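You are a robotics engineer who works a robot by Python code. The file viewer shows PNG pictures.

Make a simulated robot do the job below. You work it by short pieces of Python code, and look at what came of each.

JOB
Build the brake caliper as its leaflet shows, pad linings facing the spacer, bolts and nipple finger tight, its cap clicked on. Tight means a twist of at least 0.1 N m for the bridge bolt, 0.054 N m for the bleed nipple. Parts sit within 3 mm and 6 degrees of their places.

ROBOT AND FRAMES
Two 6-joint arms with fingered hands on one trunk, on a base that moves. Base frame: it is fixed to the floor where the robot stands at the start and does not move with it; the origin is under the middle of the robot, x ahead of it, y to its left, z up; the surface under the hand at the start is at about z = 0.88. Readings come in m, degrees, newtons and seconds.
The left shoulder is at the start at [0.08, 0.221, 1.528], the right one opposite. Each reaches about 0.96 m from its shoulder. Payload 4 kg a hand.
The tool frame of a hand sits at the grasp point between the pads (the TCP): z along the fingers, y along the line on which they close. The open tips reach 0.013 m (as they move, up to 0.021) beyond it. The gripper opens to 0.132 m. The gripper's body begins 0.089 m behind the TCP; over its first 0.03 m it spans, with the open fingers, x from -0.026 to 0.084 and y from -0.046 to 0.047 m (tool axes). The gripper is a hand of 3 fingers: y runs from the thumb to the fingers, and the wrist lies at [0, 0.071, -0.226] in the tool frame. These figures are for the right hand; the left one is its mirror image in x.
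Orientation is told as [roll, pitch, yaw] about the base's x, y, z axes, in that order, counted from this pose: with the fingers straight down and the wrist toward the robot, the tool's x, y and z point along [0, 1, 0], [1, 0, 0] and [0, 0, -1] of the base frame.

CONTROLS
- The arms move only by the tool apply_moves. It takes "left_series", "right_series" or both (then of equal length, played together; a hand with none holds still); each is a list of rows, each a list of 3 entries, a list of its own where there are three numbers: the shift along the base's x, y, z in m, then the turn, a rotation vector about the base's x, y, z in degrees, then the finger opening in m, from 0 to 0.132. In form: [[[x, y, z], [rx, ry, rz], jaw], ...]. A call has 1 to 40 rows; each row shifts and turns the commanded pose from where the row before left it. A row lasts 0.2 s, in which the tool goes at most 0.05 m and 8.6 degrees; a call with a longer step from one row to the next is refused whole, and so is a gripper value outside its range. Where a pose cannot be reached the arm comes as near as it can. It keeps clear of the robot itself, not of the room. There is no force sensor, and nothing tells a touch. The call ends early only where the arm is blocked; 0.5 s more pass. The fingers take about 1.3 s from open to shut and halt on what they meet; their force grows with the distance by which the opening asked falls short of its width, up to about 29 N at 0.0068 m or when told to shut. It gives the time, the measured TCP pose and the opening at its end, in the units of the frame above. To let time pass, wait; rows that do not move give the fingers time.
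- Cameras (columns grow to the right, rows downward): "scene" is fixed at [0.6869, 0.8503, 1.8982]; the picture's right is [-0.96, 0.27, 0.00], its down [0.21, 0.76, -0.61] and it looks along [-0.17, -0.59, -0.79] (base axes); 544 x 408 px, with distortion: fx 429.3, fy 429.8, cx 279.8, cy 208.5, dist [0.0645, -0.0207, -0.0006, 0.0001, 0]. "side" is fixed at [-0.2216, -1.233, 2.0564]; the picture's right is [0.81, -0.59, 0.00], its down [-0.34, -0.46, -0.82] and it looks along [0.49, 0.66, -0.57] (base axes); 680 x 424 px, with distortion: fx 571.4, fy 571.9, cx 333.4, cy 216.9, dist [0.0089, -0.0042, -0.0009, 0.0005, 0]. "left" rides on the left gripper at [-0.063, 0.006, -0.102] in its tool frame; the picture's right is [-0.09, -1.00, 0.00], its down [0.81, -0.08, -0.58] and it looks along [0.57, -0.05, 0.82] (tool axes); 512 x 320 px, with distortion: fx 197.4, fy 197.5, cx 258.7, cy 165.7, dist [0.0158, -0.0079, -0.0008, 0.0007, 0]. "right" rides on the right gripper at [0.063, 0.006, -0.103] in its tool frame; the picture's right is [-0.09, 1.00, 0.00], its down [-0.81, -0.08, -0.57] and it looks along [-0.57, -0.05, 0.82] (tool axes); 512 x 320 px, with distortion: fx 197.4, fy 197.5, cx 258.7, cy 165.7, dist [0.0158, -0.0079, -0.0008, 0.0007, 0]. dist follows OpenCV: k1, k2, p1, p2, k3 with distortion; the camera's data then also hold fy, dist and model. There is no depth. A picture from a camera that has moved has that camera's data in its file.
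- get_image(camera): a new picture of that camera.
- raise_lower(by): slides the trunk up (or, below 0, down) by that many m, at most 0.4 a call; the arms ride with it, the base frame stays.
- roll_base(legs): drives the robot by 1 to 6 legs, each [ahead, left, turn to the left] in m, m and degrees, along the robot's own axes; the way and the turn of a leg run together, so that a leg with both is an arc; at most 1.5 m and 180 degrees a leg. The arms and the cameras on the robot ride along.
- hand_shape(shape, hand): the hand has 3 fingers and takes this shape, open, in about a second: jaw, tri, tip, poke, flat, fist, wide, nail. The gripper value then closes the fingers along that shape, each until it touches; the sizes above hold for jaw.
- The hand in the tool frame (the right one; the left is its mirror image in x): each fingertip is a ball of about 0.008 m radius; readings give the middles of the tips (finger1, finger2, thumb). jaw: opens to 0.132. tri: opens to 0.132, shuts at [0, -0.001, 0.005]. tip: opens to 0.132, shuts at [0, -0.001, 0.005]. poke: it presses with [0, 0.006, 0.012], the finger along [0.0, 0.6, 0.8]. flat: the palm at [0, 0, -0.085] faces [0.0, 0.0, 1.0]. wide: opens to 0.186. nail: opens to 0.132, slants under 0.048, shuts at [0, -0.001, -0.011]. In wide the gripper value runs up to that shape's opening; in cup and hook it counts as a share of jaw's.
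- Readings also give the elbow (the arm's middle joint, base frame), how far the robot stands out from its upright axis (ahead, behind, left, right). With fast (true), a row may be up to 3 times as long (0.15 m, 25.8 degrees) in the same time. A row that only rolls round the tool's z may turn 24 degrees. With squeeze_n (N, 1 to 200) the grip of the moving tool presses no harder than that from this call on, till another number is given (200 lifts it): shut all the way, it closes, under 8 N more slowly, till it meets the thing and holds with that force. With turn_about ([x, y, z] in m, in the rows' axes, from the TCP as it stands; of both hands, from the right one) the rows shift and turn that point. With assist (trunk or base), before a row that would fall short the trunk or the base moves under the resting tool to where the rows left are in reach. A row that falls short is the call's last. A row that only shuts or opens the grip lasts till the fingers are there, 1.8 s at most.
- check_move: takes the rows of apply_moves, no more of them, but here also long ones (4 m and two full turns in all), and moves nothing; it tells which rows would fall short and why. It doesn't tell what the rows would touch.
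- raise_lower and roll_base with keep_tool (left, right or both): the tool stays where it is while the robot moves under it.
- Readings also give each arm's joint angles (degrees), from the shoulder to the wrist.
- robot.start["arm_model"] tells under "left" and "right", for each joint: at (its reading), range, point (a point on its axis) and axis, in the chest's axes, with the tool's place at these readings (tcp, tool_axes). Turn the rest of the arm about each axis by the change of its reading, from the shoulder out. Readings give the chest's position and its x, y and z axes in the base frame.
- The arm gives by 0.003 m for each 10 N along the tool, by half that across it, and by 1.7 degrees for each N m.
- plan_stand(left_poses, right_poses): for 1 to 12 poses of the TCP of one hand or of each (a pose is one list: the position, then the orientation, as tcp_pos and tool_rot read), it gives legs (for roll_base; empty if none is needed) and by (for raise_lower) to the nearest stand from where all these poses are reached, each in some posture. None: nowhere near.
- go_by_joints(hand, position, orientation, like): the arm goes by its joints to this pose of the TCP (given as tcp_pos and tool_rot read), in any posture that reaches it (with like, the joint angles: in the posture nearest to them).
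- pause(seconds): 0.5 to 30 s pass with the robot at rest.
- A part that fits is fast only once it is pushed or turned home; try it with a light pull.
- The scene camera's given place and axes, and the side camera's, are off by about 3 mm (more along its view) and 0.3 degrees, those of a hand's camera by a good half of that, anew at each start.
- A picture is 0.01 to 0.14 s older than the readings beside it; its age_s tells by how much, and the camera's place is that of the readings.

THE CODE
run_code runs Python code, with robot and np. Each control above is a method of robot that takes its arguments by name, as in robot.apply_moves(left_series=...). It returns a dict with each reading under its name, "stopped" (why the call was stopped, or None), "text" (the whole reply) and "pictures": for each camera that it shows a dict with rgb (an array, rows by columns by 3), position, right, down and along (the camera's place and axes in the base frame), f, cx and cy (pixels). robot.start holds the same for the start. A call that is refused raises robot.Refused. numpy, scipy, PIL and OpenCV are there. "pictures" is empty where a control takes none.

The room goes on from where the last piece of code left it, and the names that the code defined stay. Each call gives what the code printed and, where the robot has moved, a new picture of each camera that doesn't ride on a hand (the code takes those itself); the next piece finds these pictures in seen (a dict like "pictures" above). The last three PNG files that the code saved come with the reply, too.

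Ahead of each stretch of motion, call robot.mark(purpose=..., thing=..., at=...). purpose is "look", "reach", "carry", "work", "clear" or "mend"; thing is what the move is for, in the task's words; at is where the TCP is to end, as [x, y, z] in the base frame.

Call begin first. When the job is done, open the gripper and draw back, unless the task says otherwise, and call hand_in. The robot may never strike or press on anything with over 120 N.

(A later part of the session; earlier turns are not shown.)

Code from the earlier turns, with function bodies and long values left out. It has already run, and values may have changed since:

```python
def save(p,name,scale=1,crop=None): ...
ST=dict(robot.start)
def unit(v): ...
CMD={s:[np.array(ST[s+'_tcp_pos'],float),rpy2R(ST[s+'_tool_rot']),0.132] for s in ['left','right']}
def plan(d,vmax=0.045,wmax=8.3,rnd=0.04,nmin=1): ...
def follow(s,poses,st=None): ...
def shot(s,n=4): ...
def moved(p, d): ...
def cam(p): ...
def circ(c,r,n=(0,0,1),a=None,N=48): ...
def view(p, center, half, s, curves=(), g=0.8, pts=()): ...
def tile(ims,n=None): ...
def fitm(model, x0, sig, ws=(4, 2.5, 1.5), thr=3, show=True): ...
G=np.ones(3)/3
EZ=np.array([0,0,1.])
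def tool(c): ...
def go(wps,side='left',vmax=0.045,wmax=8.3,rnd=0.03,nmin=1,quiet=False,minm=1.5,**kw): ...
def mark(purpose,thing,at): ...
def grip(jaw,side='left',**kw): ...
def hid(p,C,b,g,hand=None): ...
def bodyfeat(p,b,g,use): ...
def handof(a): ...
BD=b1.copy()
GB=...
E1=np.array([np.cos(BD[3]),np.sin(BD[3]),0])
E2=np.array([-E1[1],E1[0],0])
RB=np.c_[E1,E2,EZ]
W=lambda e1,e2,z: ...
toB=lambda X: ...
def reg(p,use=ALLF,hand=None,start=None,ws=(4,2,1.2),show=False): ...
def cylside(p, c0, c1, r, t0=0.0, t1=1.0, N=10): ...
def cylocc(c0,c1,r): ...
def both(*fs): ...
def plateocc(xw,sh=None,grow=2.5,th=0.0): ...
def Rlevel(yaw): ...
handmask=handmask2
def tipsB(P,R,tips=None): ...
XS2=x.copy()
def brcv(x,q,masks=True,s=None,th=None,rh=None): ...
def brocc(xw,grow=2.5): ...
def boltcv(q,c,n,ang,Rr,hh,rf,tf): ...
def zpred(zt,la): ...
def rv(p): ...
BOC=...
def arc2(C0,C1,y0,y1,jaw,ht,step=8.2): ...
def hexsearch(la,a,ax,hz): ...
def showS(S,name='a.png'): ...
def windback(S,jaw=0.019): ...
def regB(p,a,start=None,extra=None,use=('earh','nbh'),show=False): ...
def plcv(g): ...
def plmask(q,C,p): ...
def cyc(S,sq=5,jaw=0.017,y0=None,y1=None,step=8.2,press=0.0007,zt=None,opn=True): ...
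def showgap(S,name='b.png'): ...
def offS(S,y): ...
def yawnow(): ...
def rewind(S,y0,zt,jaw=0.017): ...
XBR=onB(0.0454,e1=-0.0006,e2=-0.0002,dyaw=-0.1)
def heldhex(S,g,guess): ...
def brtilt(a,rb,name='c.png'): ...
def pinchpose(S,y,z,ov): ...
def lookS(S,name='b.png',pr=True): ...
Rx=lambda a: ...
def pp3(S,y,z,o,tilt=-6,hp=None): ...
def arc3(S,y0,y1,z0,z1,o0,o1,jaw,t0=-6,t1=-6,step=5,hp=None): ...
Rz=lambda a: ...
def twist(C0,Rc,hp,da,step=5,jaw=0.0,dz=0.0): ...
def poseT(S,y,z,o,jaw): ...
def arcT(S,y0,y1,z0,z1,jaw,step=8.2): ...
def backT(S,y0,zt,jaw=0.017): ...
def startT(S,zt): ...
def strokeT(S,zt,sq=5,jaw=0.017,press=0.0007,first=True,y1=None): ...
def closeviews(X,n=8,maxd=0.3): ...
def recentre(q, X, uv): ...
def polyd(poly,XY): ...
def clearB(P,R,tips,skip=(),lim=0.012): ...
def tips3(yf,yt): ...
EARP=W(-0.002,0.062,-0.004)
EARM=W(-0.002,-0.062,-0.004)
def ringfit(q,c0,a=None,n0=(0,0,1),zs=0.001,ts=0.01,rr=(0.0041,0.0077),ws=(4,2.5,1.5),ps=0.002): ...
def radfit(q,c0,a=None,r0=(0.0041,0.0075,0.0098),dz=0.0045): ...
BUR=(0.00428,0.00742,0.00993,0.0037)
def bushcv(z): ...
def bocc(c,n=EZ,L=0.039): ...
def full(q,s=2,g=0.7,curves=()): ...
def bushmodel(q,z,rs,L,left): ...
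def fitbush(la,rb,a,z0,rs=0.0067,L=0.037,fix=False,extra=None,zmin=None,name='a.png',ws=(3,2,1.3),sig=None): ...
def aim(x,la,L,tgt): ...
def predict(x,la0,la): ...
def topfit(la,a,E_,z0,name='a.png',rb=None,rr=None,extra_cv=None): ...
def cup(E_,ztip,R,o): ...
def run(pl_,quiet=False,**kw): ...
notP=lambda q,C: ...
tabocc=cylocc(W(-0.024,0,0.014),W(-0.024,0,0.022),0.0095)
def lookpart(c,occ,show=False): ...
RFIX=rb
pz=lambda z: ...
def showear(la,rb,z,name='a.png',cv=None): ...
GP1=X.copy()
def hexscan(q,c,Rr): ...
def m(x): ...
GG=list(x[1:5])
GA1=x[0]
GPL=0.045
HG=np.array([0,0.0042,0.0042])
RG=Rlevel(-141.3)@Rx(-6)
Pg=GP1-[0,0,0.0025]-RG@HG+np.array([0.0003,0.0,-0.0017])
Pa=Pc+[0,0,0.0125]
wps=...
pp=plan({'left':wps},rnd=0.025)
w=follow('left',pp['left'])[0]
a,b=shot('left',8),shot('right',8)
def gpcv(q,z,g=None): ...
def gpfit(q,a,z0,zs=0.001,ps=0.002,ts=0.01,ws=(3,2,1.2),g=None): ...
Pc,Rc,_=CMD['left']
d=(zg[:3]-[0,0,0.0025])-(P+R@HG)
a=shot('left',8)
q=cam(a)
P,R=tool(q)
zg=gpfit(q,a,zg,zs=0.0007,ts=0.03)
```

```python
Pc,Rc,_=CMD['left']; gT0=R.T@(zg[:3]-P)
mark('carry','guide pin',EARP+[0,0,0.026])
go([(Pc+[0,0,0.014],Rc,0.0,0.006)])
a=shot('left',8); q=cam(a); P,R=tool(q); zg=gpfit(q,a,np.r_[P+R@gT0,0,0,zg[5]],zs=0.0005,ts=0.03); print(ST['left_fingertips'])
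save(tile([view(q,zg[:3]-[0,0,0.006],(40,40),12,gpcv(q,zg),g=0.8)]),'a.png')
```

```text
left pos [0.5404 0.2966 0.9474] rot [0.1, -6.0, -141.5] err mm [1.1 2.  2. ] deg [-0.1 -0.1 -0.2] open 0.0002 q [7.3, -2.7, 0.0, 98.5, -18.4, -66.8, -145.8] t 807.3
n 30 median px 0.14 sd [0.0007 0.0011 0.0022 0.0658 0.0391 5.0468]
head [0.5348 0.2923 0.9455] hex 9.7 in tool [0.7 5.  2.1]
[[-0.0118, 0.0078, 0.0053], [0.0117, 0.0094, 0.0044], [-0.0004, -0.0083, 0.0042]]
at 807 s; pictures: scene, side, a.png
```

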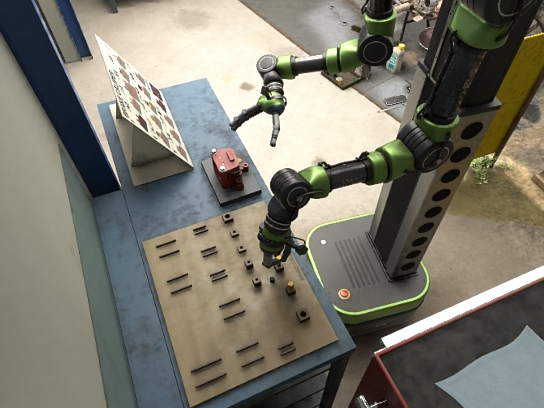

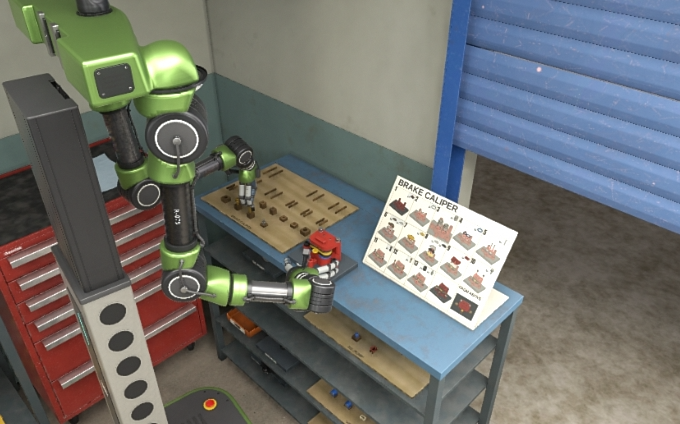

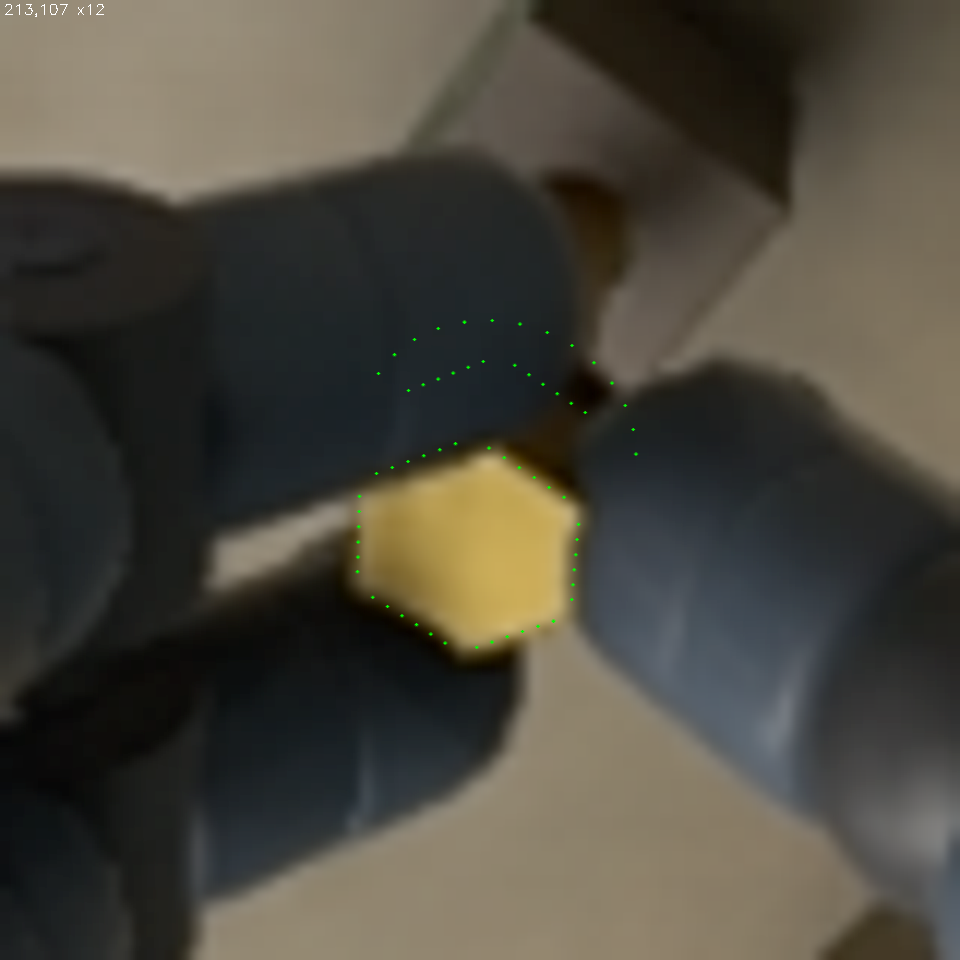

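```python
Pc,Rc,_=CMD['left']; gT=np.array([0.0005,0.005,0.0008]); BTOP=0.0127
RGP=Rlevel(-169)@Rx(-6); Ph=EARP+E2*0.005+[0,0,BTOP+GPL+0.006]-RGP@gT+np.array([0.001,0.0,-0.0016])
wps=[(Pc+[0,0,0.009],Rc,0.0,0.008),(Pc+[0,-0.005,0.04],Rc,0.0,0.025),(Ph+E2*0.05+[0,0,0.003],RGP,0.0,0.04),(Ph,RGP,0.0,0.018)]
go(wps,rnd=0.015); print(ST['left_fingertips'])
def gocc(c,n=EZ): return both(cylocc(c,c-n*0.011,0.008),cylocc(c-n*0.011,c-n*GPL,0.004))
notM=lambda q,C: np.linalg.norm(C[:,:2]-EARM[:2],axis=1)>0.013
def regC(p,a,start=None,extra=None,bush=(),show=False,use=('nbh',)):
    # as regB, with the seated bushes' lower ribs / ears' outer rims left out and the base plate's edges added
    c=cam(p) if start is None else dict(start,rgb=p['rgb'],f32=p['f32']); H=handof(a)
    hm=lambda q,C: handmask(q,C,a,grow=0.002,PR=(H['P'],H['R']))
    H['extra']=both(brocc(XBR),hm,plateocc(XS2,th=0.03),*([extra] if extra else []))
    Fs=bodyfeat(c,BD,GB,use); fm=[m&hid(c,C,BD,GB,H) for C,m,k in Fs]
    Cs,Ms=brcv(XBR,c); Ms=[k&hm(c,C)&(extra(c,C) if extra else True) for C,k in zip(Cs,Ms)]; Ms[-1]=Ms[-1]&False
    def m(x):
        q=moved(c,x[:6])
        return [(q,C,G,True,k) for (C,_,_),k in zip(Fs,fm)]+[(q,C,'any',True,k) for C,k in zip(Cs,Ms)]
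    x,E=fitm(m,np.zeros(6),[.0012]*3+[.002]*3,ws=(4,2,1.2),thr=2.5,show=show); q=moved(c,x); q['feat']=np.vstack([k[1][k[4]] for k in m(x)]); q['corr']=x; return q
def lookC(occ,show=False):
    a,b=shot('left',8),shot('right',8); ex=both(BOC,occ,tabocc)
    return a,regC(a,a,extra=ex,show=show),regC(b,a,start=RFIX,extra=ex,show=show)
c_p=Ph+RGP@gT; a,la,rb=lookC(gocc(c_p),True); print(la['corr'],rb['corr'])
P,R=tool(la); c_p=P+R@gT
def gpmodel(q,z,L,rs=0.0039):
    n=unit([z[3],z[4],1]); c=z[:3]; v=unit(np.array(q['position'])-c); v=unit(v-n*(v@n))
    o=[(C,cl,k&(i<6 or i==12)) for i,(C,cl,k) in enumerate(boltcv(q,c,n,z[5],*GG))]
    for C in cylside(q,c-n*0.014,c-n*(L-0.0015),rs,N=16): o.append((C,False,np.ones(16,bool)))
    cb=c-n*L; C=circ(cb,rs-0.0004,n,N=20); o.append((C,True,((C-cb)@v)/rs>0.35)); return o
z0=np.r_[c_p,0,0,zg[5]-27.7]
def showgp(la,rb,z,L,E_,name='a.png'):
    save(tile([view(q,z[:3]-[0,0,dz],h,s_,[np.vstack([C[k] for C,cl,k in gpmodel(q,z,L)]),np.vstack([circ(E_+[0,0,BTOP],r_,N=30) for r_ in BUR[:2]])],g=0.7) for q,dz,h,s_ in((la,0.022,(40,40),12),(rb,0.03,(32,40),12))]),name)
showgp(la,rb,z0,GPL,EARP)
```

```text
left pos [0.5824 0.0056 0.9887] rot [-0.1, -6.1, -168.7] err mm [0.4 1.8 0.7] deg [0.1 0.1 0.3] open 0.0002 q [-29.5, 11.5, 0.0, 88.6, -22.3, -74.3, -138.1] t 811.0
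[[-0.0118, 0.0078, 0.0053], [0.0117, 0.0094, 0.0044], [-0.0004, -0.0083, 0.0042]]
n 70 median px 0.12 sd [0.0009 0.0008 0.0009 0.0049 0.0046 0.0047]
n 105 median px 0.09 sd [0.0015 0.0006 0.0008 0.003  0.0063 0.003 ]
[-0.0016 -0.001  -0.0005 -0.001  -0.0008 -0.0008] [ 0.0002 -0.0001  0.0001  0.0003 -0.0028  0.0003]
at 811 s; pictures: scene, side, a.png
```

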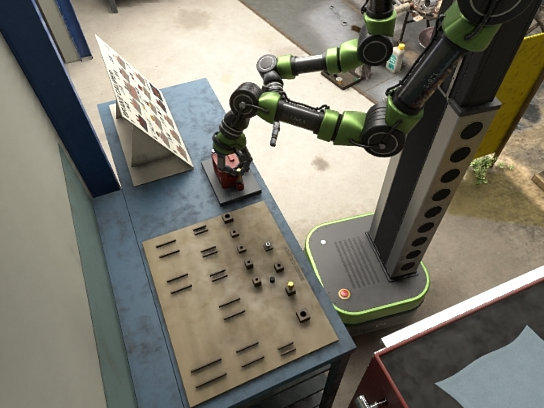

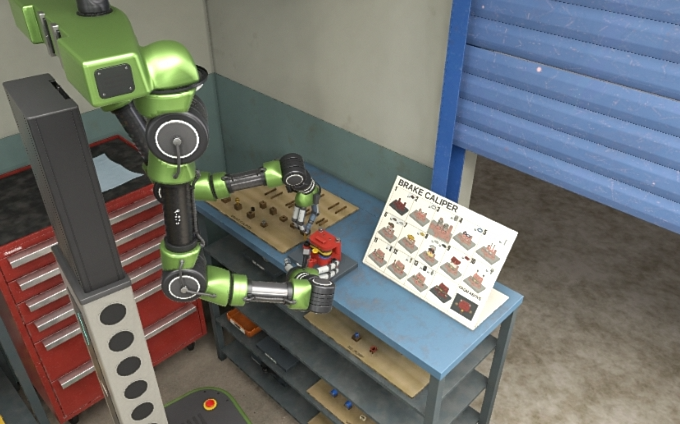

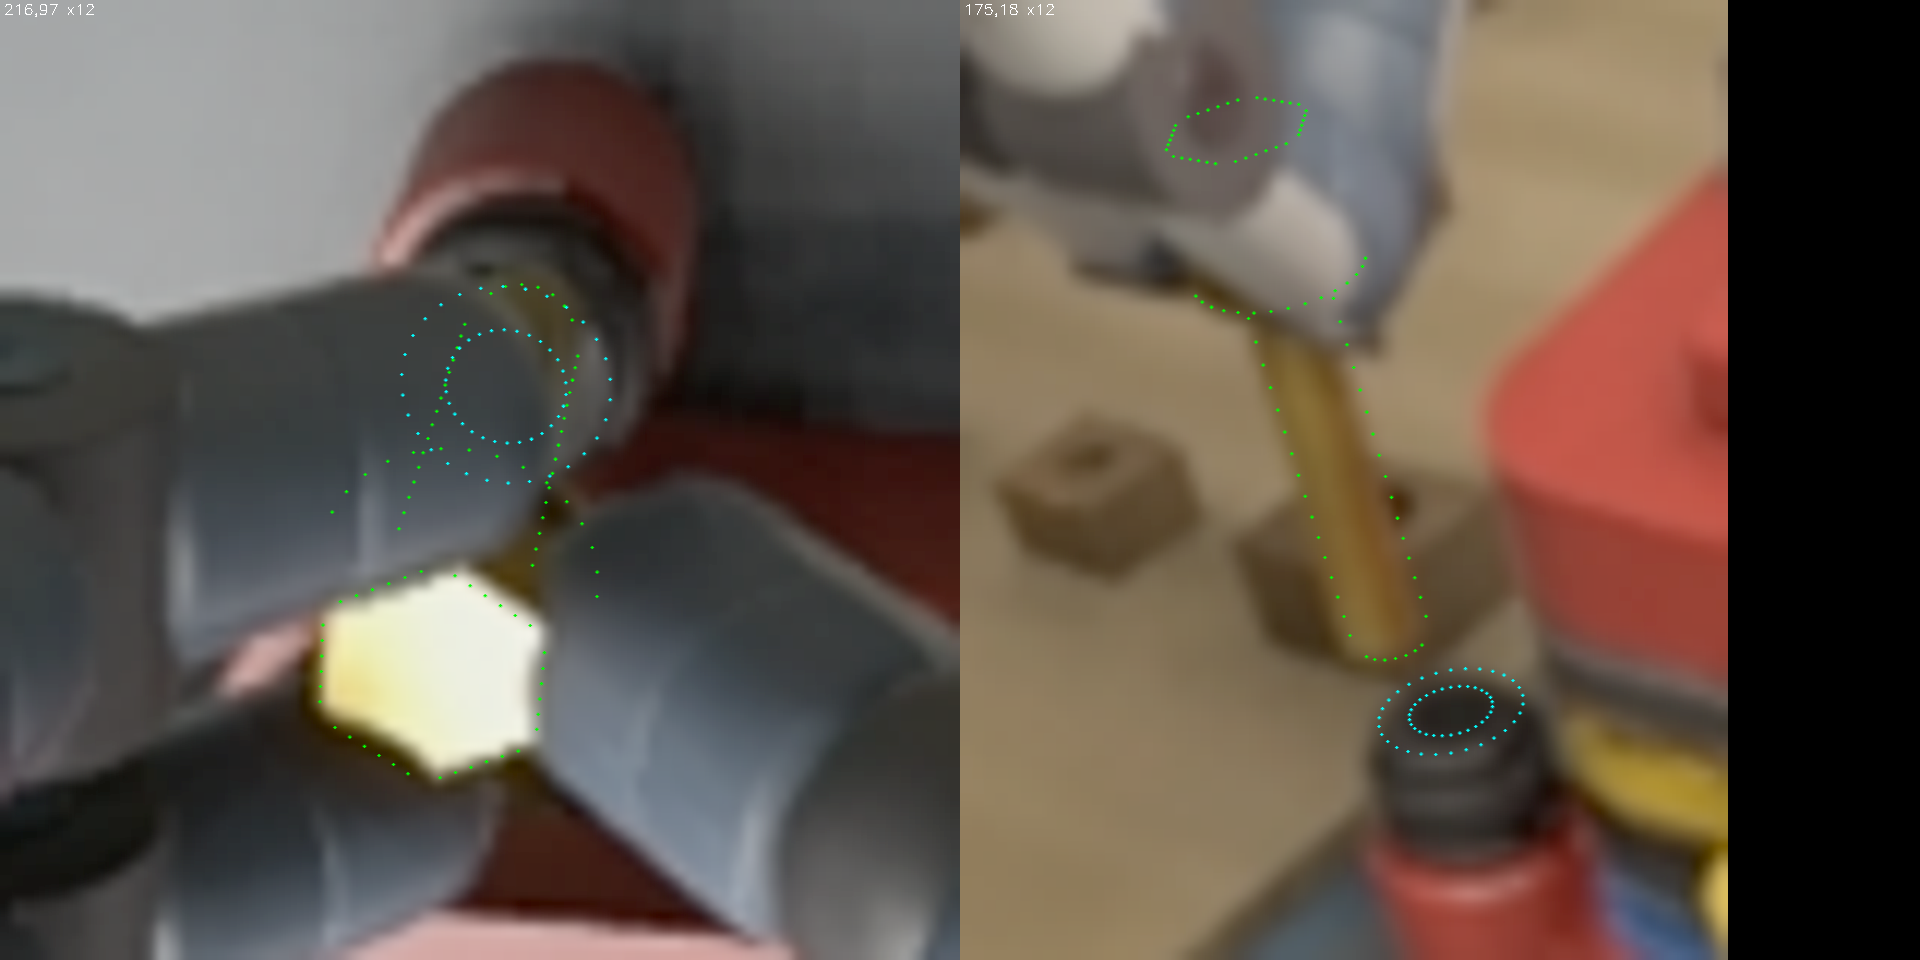

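```python
def fitgp(la,rb,a,z0,L,fixL=False,extra=None,zmin=None,sig=None,ws=(2.5,1.8,1.2),E_=EARP,name='a.png'):
    PR=tool(la); qs=[la,rb]; K=[]
    for q in qs:
        ks=[]
        for j,(C,cl,k) in enumerate(gpmodel(q,z0,L)):
            k=k&handmask(q,C,a,grow=-0.0008 if q is la else 0.0005,PR=PR)
            if j>12: k=k&cylocc(z0[:3]-[0,0,0.002],z0[:3]-[0,0,0.010],0.0065)(q,C)
            if extra is not None: k=k&extra(q,C)
            if zmin is not None: k=k&(C[:,2]>zmin)
            ks.append(k)
        K.append(ks)
    m=lambda x:[(q,C,'any',cl,k) for q,ks in zip(qs,K) for (C,cl,_),k in zip(gpmodel(q,x[:6],x[6]),ks)]
    x,E=fitm(m,np.r_[z0,L],sig or [.001,.001,.0007,.03,.03,6,1e-5 if fixL else .001],ws=ws,thr=2)
    n=unit([x[3],x[4],1]); tip=x[:3]-n*x[6]
    print('top',np.round(toB(x[:3])*1e3,1),'tilt',np.round(np.degrees(RB.T@n)[:2],1),'end',np.round(toB(tip)*1e3,1),'L',np.round(x[6]*1e3,2),'in tool',np.round(PR[1].T@(x[:3]-PR[0])*1e3,1),np.round(np.degrees(PR[1].T@n)[:2],1),'cmd-vis',np.round((CMD['left'][0]-PR[0])*1e3,1))
    M=m(x); save(tile([view(q,x[:3]-[0,0,dz],h,s_,[np.vstack([k[1][k[4]] for k in M if k[0] is q]),np.vstack([circ(E_+[0,0,BTOP],r_,N=30) for r_ in BUR[:2]])],g=0.7) for q,dz,h,s_ in((la,0.022,(40,40),12),(rb,0.03,(32,40),12))]),name)
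    return x
RFIX=rb
xg=fitgp(la,rb,a,z0,GPL)
def borefit(rb,E_):
    c0=E_+[0,0,BTOP]; z,E=fitm(lambda z:[(rb,circ(z,BUR[0],N=24),[.33,.33,.33],True,None)],c0,[.0006,.0006,.0003],ws=(1.5,1.0),thr=0.7); print('bore',np.round(toB(z)*1e3,1)); return z
bp=borefit(rb,EARP); bm_2=borefit(rb,EARM)
```

```text
n 74 median px 0.13 sd [0.0002 0.0004 0.0005 0.008  0.0126 4.967  0.0007]
top [-1.1 68.7 58.7] tilt [-0.  -1.8] end [-1.  70.1 13.9] L 44.83 in tool [0.3 4.9 1.2] [1.7 6.3] cmd-vis [ 0.4 -1.6 -1. ]
n 14 median px 0.31 sd [0.0008 0.0009 0.0006]
bore [-1.9 62.2  8.8]
n 18 median px 0.11 sd [0.0011 0.0006 0.001 ]
bore [ -2.6 -62.2   8.5]
at 811 s; pictures: a.png
```

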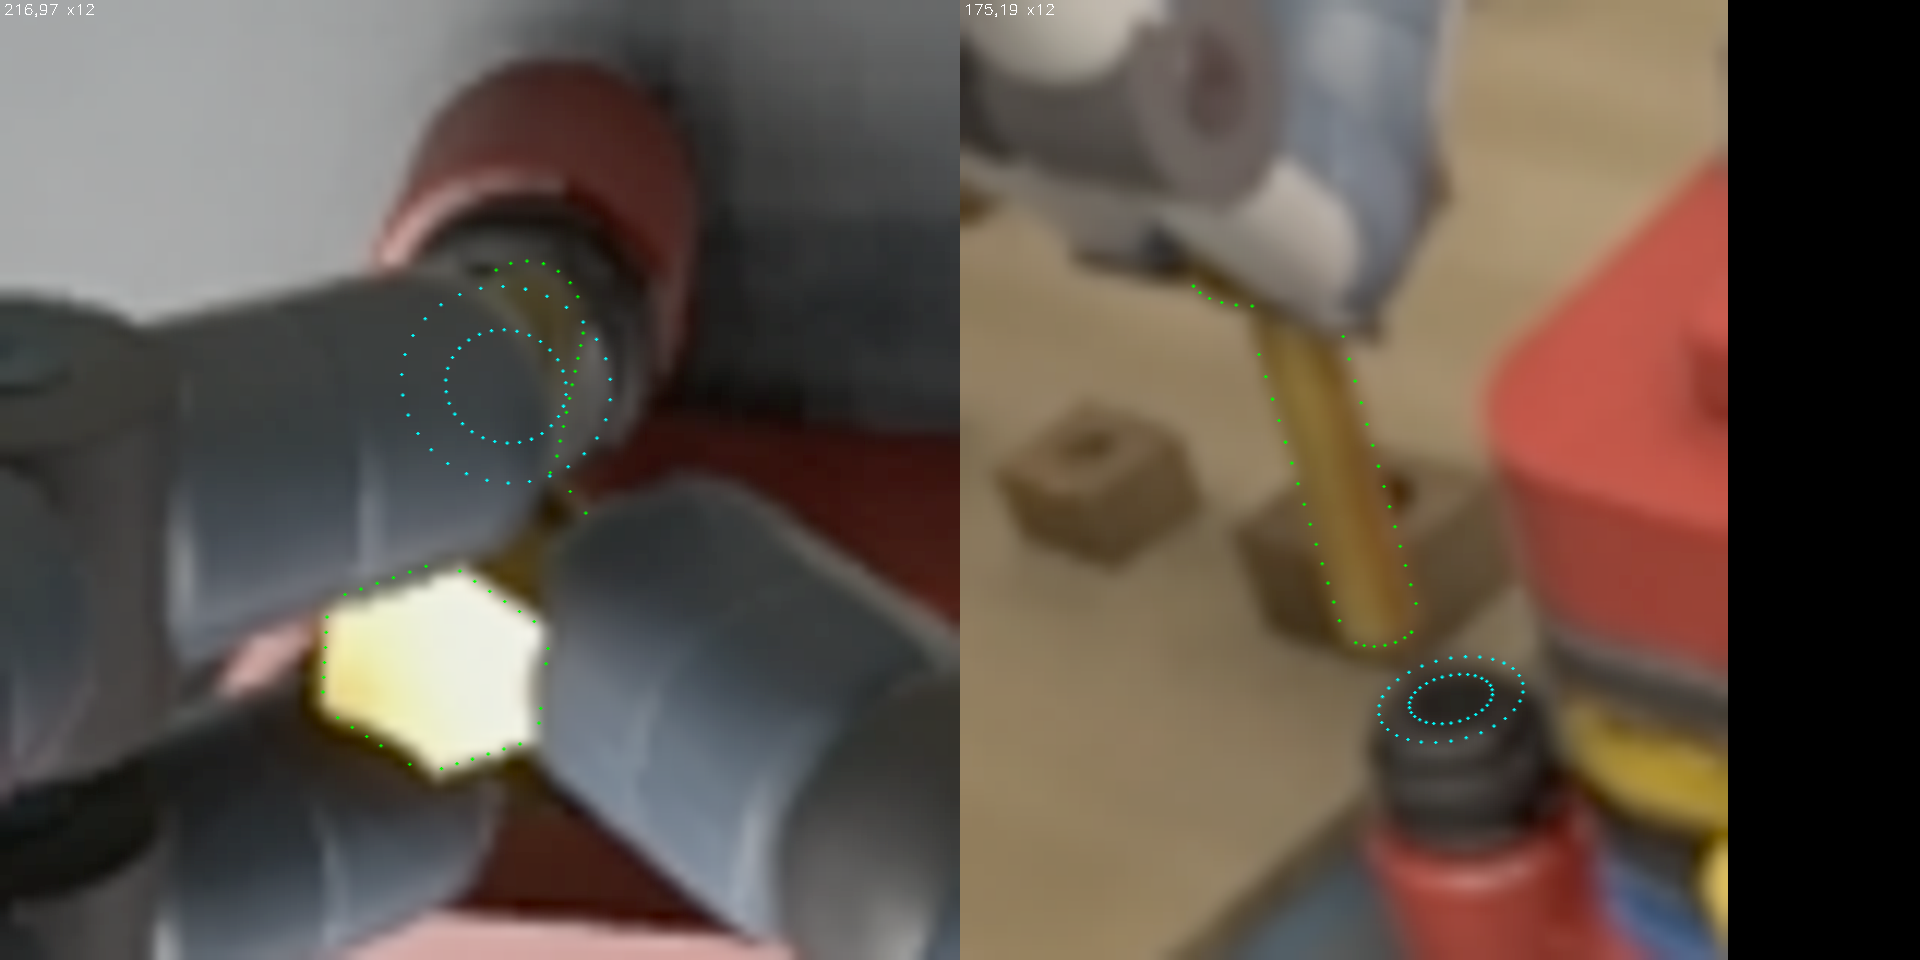

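```python
GPL=0.0448
Pn,Rn=aim(xg,la,GPL,EARP+[0,0,BTOP+0.0025])
go([(Pn+[0,0,0.0012],Rn,0.0,0.004),(Pn,Rn,0.0,0.003)],rnd=0.001,nmin=3)
la0=la; c_p=EARP+[0,0,BTOP+0.0025+GPL]; a,la,rb=lookC(gocc(c_p))
zp=np.r_[predict(xg,la0,la),xg[5]]; print('pred end',toB(zp[:3]-unit([zp[3],zp[4],1])*GPL)*1e3)
xg=fitgp(la,rb,a,zp,GPL,fixL=True,sig=[.0006,.0006,.0005,.01,.01,4,1e-5],ws=(1.8,1.2)); P,R=tool(la); print(clearB(P-[0,0,0.036],R,ST['left_fingertips']))
```

```text
left pos [ 0.5838 -0.0017  0.9875] rot [1.7, -6.1, -168.9] err mm [1.7 1.2 2.3] deg [0.1 0.  0.3] open 0.0002 q [-29.4, 11.2, 0.0, 88.6, -21.2, -73.0, -137.4] t 812.0
pred end [-0.7947 63.0379 11.7047]
n 80 median px 0.22 sd [0.0002 0.0003 0.0003 0.0082 0.0101 4.6585 0.    ]
top [-1.  63.1 56.5] tilt [-0.1  0.3] end [-0.9 62.9 11.7] L 44.8 in tool [0.3 4.9 1.2] [1.4 6.2] cmd-vis [-0.5 -2.8 -1.6]
{'bridge': 5.3, 'stack': 2.1, 'body': 10.2, 'post+': 7.6, 'ear+': 10.2}
at 812 s; pictures: scene, side, a.png
```

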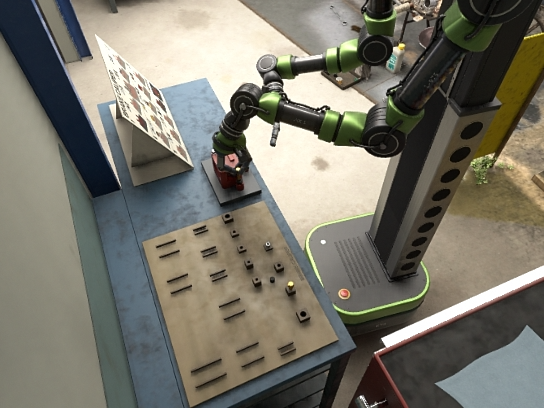

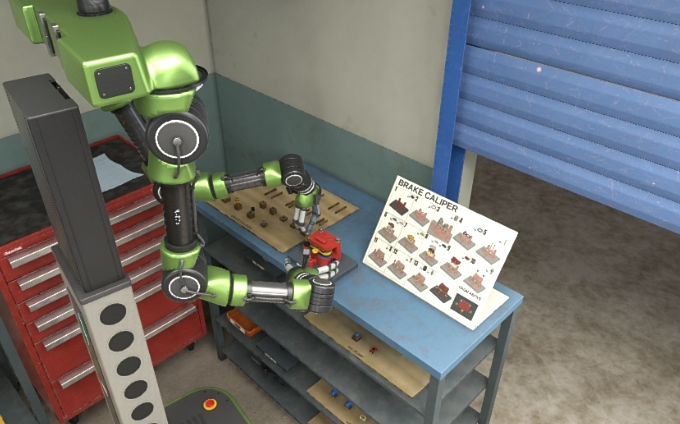

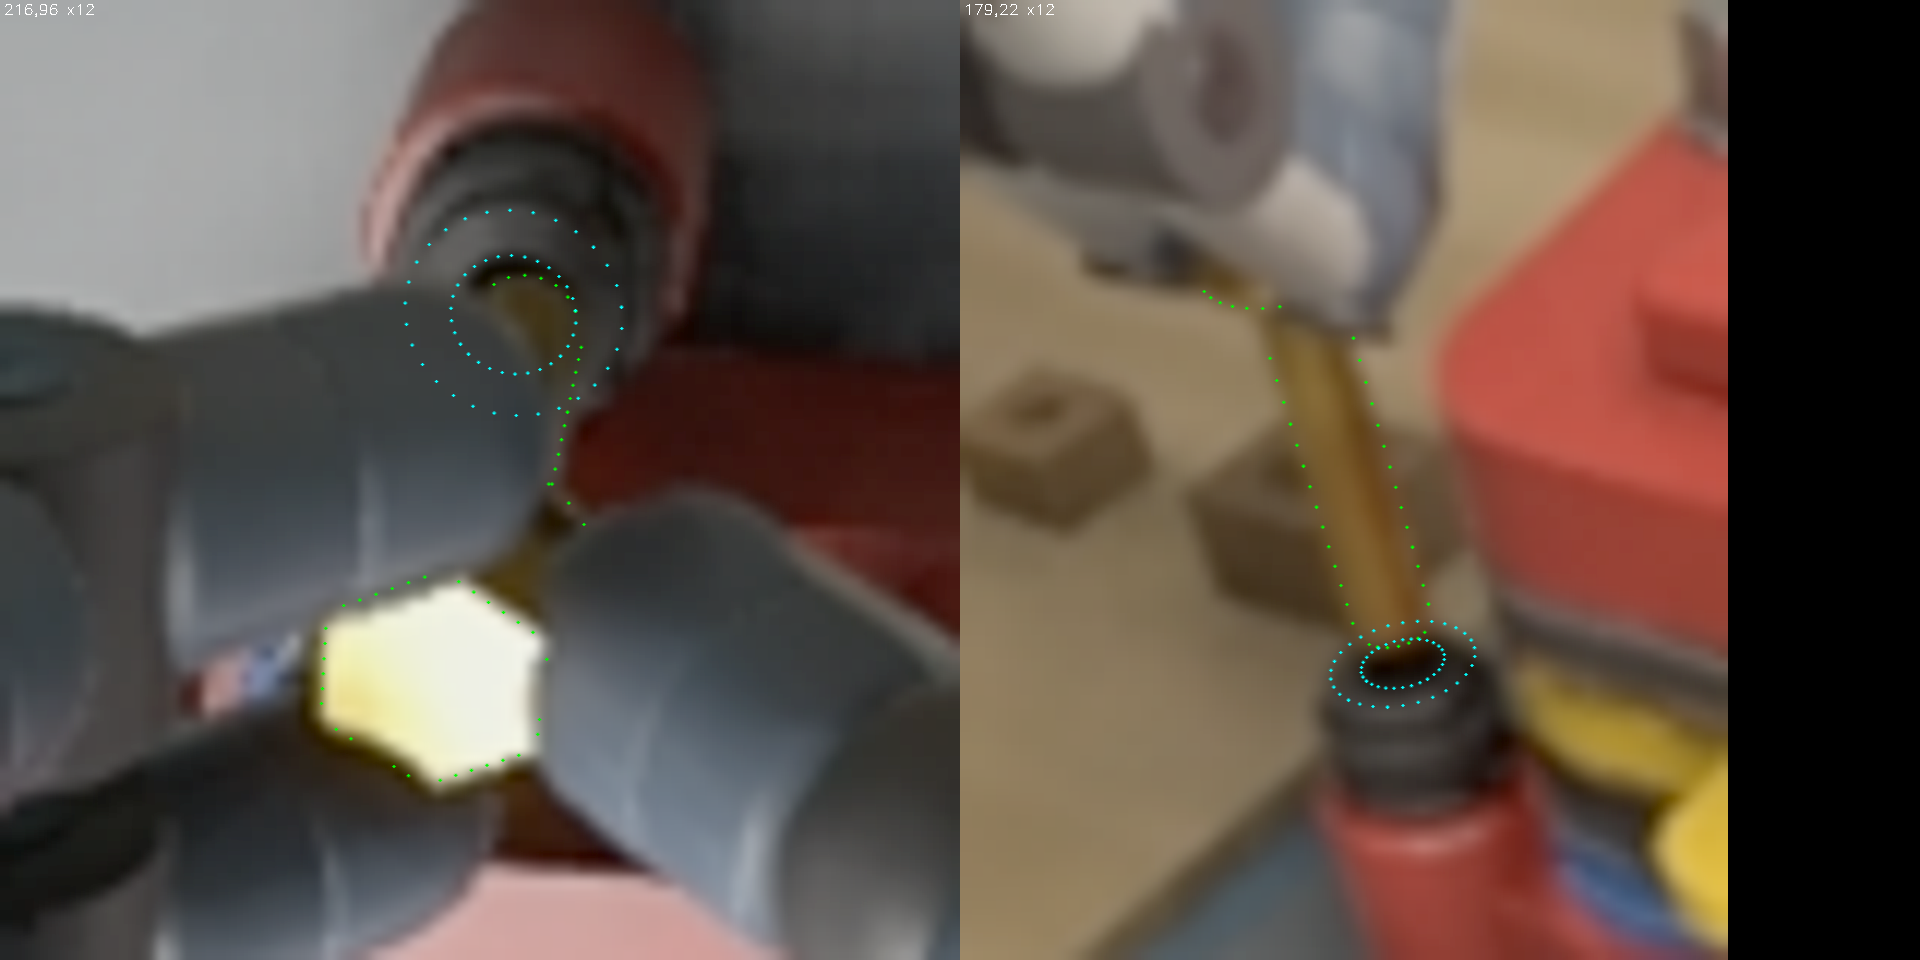

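```python
Pc,Rc,_=CMD['left']; Pn=Pc-E1*0.0007-E2*0.0006
go([(Pn-[0,0,0.0015],Rc,0.0,0.002),(Pn-[0,0,0.005],Rc,0.0,0.002),(Pn-[0,0,0.008],Rc,0.0,0.002)],rnd=0.001)
la0=la; c_p=EARP+[0,0,BTOP-0.005+GPL]; a,la,rb=lookC(gocc(c_p))
zp=np.r_[predict(xg,la0,la),xg[5]]; print('pred end',toB(zp[:3]-unit([zp[3],zp[4],1])*GPL)*1e3)
xg=fitgp(la,rb,a,zp,GPL,fixL=True,sig=[.0006,.0006,.0015,.02,.02,4,1e-5],ws=(2.5,1.8,1.2),zmin=EARP[2]+BTOP+0.001); print(ST['left_fingertips'])
```

```text
left pos [ 0.5815 -0.0017  0.9797] rot [1.7, -6.1, -168.8] err mm [0.  1.9 2.5] deg [0.1 0.  0.4] open 0.0002 q [-29.7, 11.0, 0.0, 87.6, -21.5, -72.0, -136.6] t 813.3
pred end [-2.7882 61.5326  4.4998]
n 57 median px 0.24 sd [0.0002 0.0004 0.0005 0.0106 0.0211 4.4497 0.    ]
top [-2.9 62.1 49.8] tilt [-0.6  0.2] end [-2.4 61.9  5. ] L 44.8 in tool [-0.   4.9  0.7] [1.5 6.6] cmd-vis [ 0.6 -1.9 -2.3]
[[-0.0118, 0.0078, 0.0053], [0.0117, 0.0094, 0.0044], [-0.0004, -0.0083, 0.0042]]
at 813 s; pictures: scene, side, a.png
```

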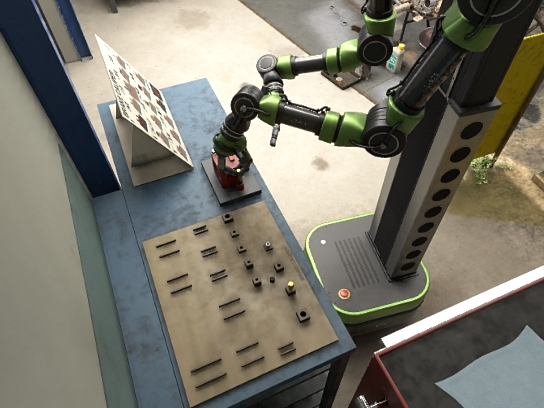

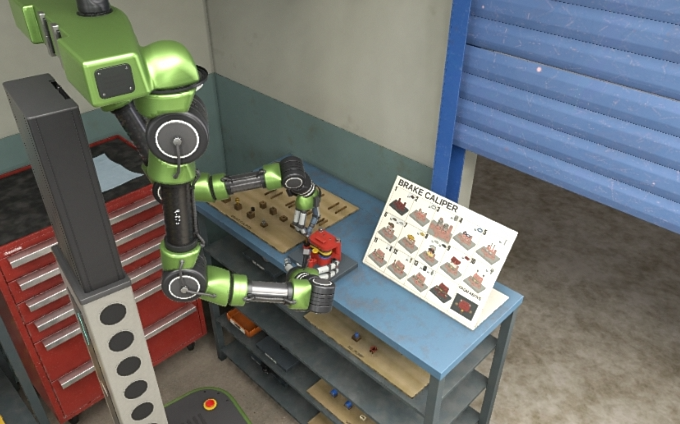

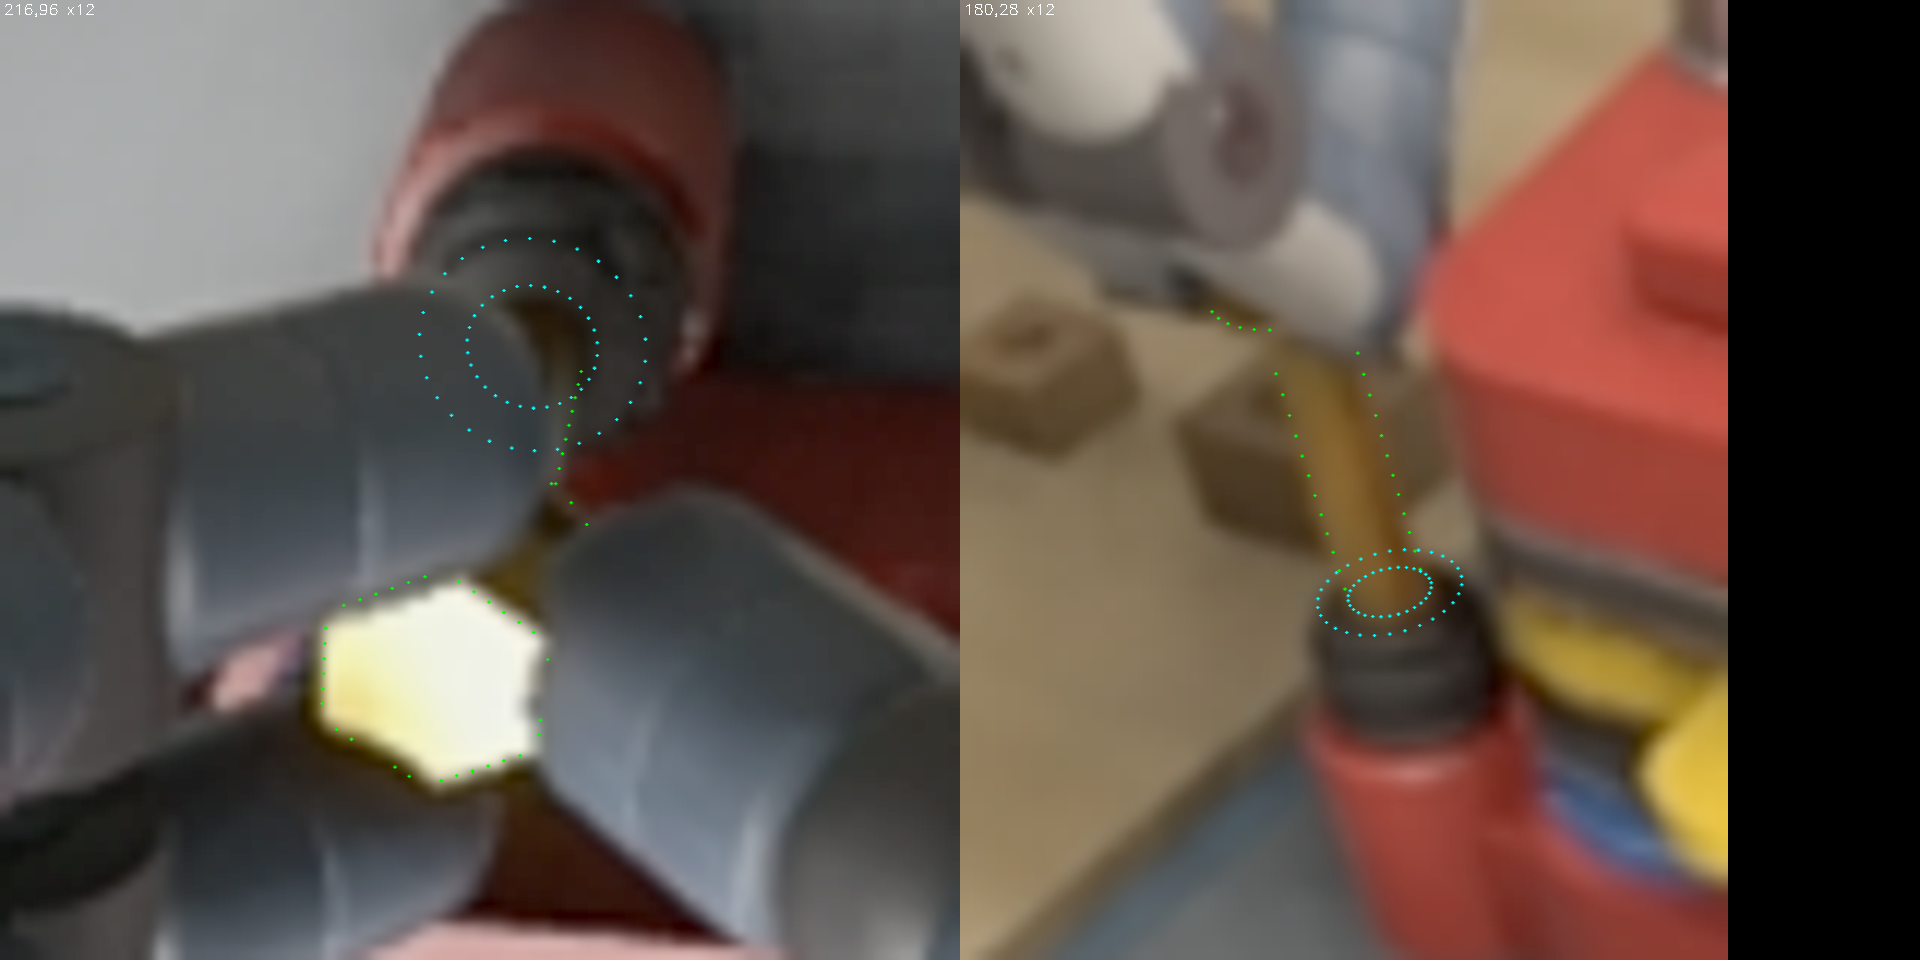

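```python
Pc,Rc,_=CMD['left']
go([(Pc-[0,0,0.0295]+E1*0.0006+E2*0.0003,Rc,0.0,0.006)])
c_p=EARP+[0,0,0.0245]; a,la,rb=lookC(gocc(c_p))
def headz(la,rb,a,E_,z0,ang,name='a.png',scan=False):
    c0=np.r_[E_[:2],0.9296+z0]
    if scan: ang=hexscan(la,c0,GG[0])
    K=[k&handmask(la,C,a,grow=-0.0008,PR=tool(la))&brocc(XBR)(la,C)&(i<6) for i,(C,cl,k) in enumerate(boltcv(la,c0,EZ,ang,*GG))]
    z,E=fitm(lambda z:[(la,C,'any',cl,k) for (C,cl,_),k in zip(boltcv(la,z[:3],EZ,z[3],*GG),K)],np.r_[c0,ang],[.0003,.0003,.002,6],ws=(3,2,1.2),thr=2,show=False)
    P,R=tool(la); print('head',np.round(toB(z[:3])*1e3,1),'hex',round(z[3]%60),'in tool',np.round(R.T@(z[:3]-P)*1e3,1),'tips',tipsB(P,R).tolist(),'cmd-vis',np.round((CMD['left'][0]-P)*1e3,1),'t',ST['time'])
    save(tile([view(q,z[:3]-[0,0,0.008],h,s_,gpcv(q,np.r_[z[:3],0,0,z[3]])+[circ(E_+[0,0,BTOP],BUR[1],N=30)],g=0.65) for q,h,s_ in((la,(40,40),12),(rb,(30,30),16))]),name); return z
zh=headz(la,rb,a,EARP,0.0205,xg[5])
```

```text
left pos [ 0.5823 -0.0017  0.951 ] rot [1.8, -6.1, -168.9] err mm [0.3 1.5 3.3] deg [ 0.  -0.   0.3] open 0.0002 q [-29.6, 11.1, 0.0, 82.7, -22.0, -67.4, -134.9] t 815.0
head [-2.3 62.1 20.7] hex 41 in tool [0.1 5.  1. ] tips [[-6.2, 73.7, 16.4], [-6.4, 50.2, 18.2], [10.5, 63.1, 16.1]] cmd-vis [ 0.5 -1.8 -3.1] t 815.0
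at 815 s; pictures: scene, side, a.png
```

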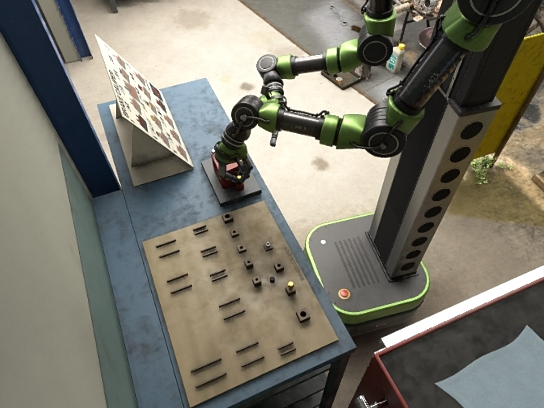

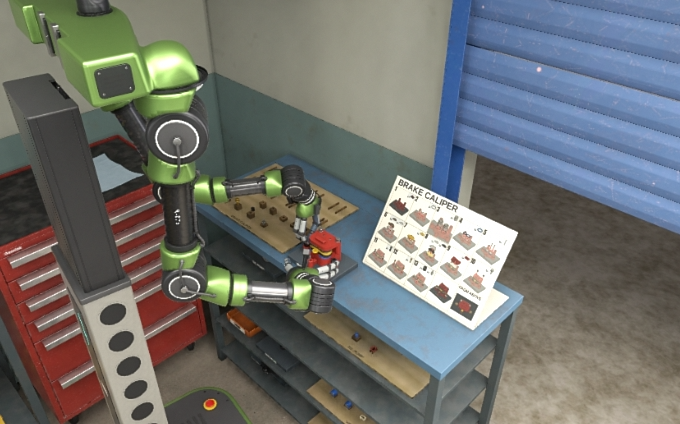

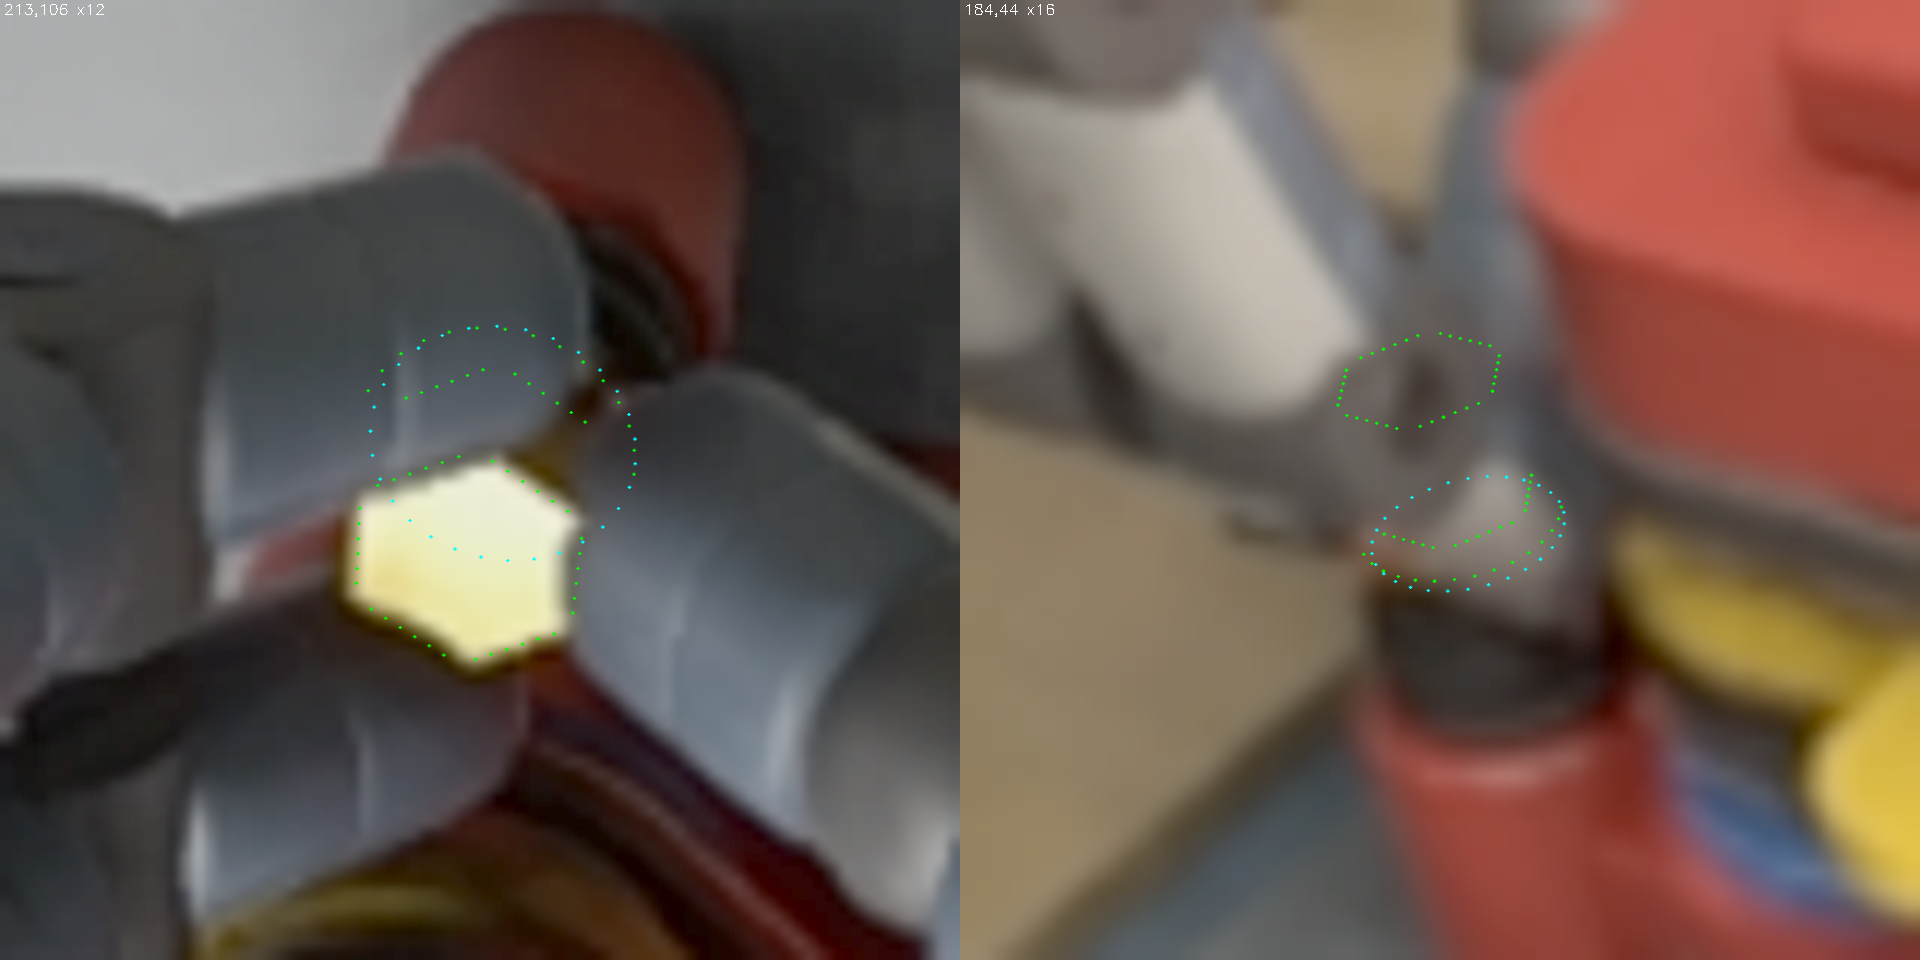

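```python
Pc,Rc,_=CMD['left']; mark('work','guide pin',Pc)
run({'left':[[Pc+[0,0,0.001],Rc,0.013]]},quiet=True)
run({'left':[[Pc+[0,0,0.005],Rc,0.013]]},quiet=True)
a,la,rb=lookC(gocc(c_p)); zh=headz(la,rb,a,EARP,0.0200,zh[3],name='b.png')
```

```text
head [-2.7 62.2 19.3] hex 40 in tool [-0.   4.7  5.1] tips [[-13.0, 73.6, 20.0], [-12.5, 49.3, 20.6], [16.6, 62.7, 18.4]] cmd-vis [ 0.8 -1.8 -0.7] t 816.4
at 816 s; pictures: scene, side, b.png
```

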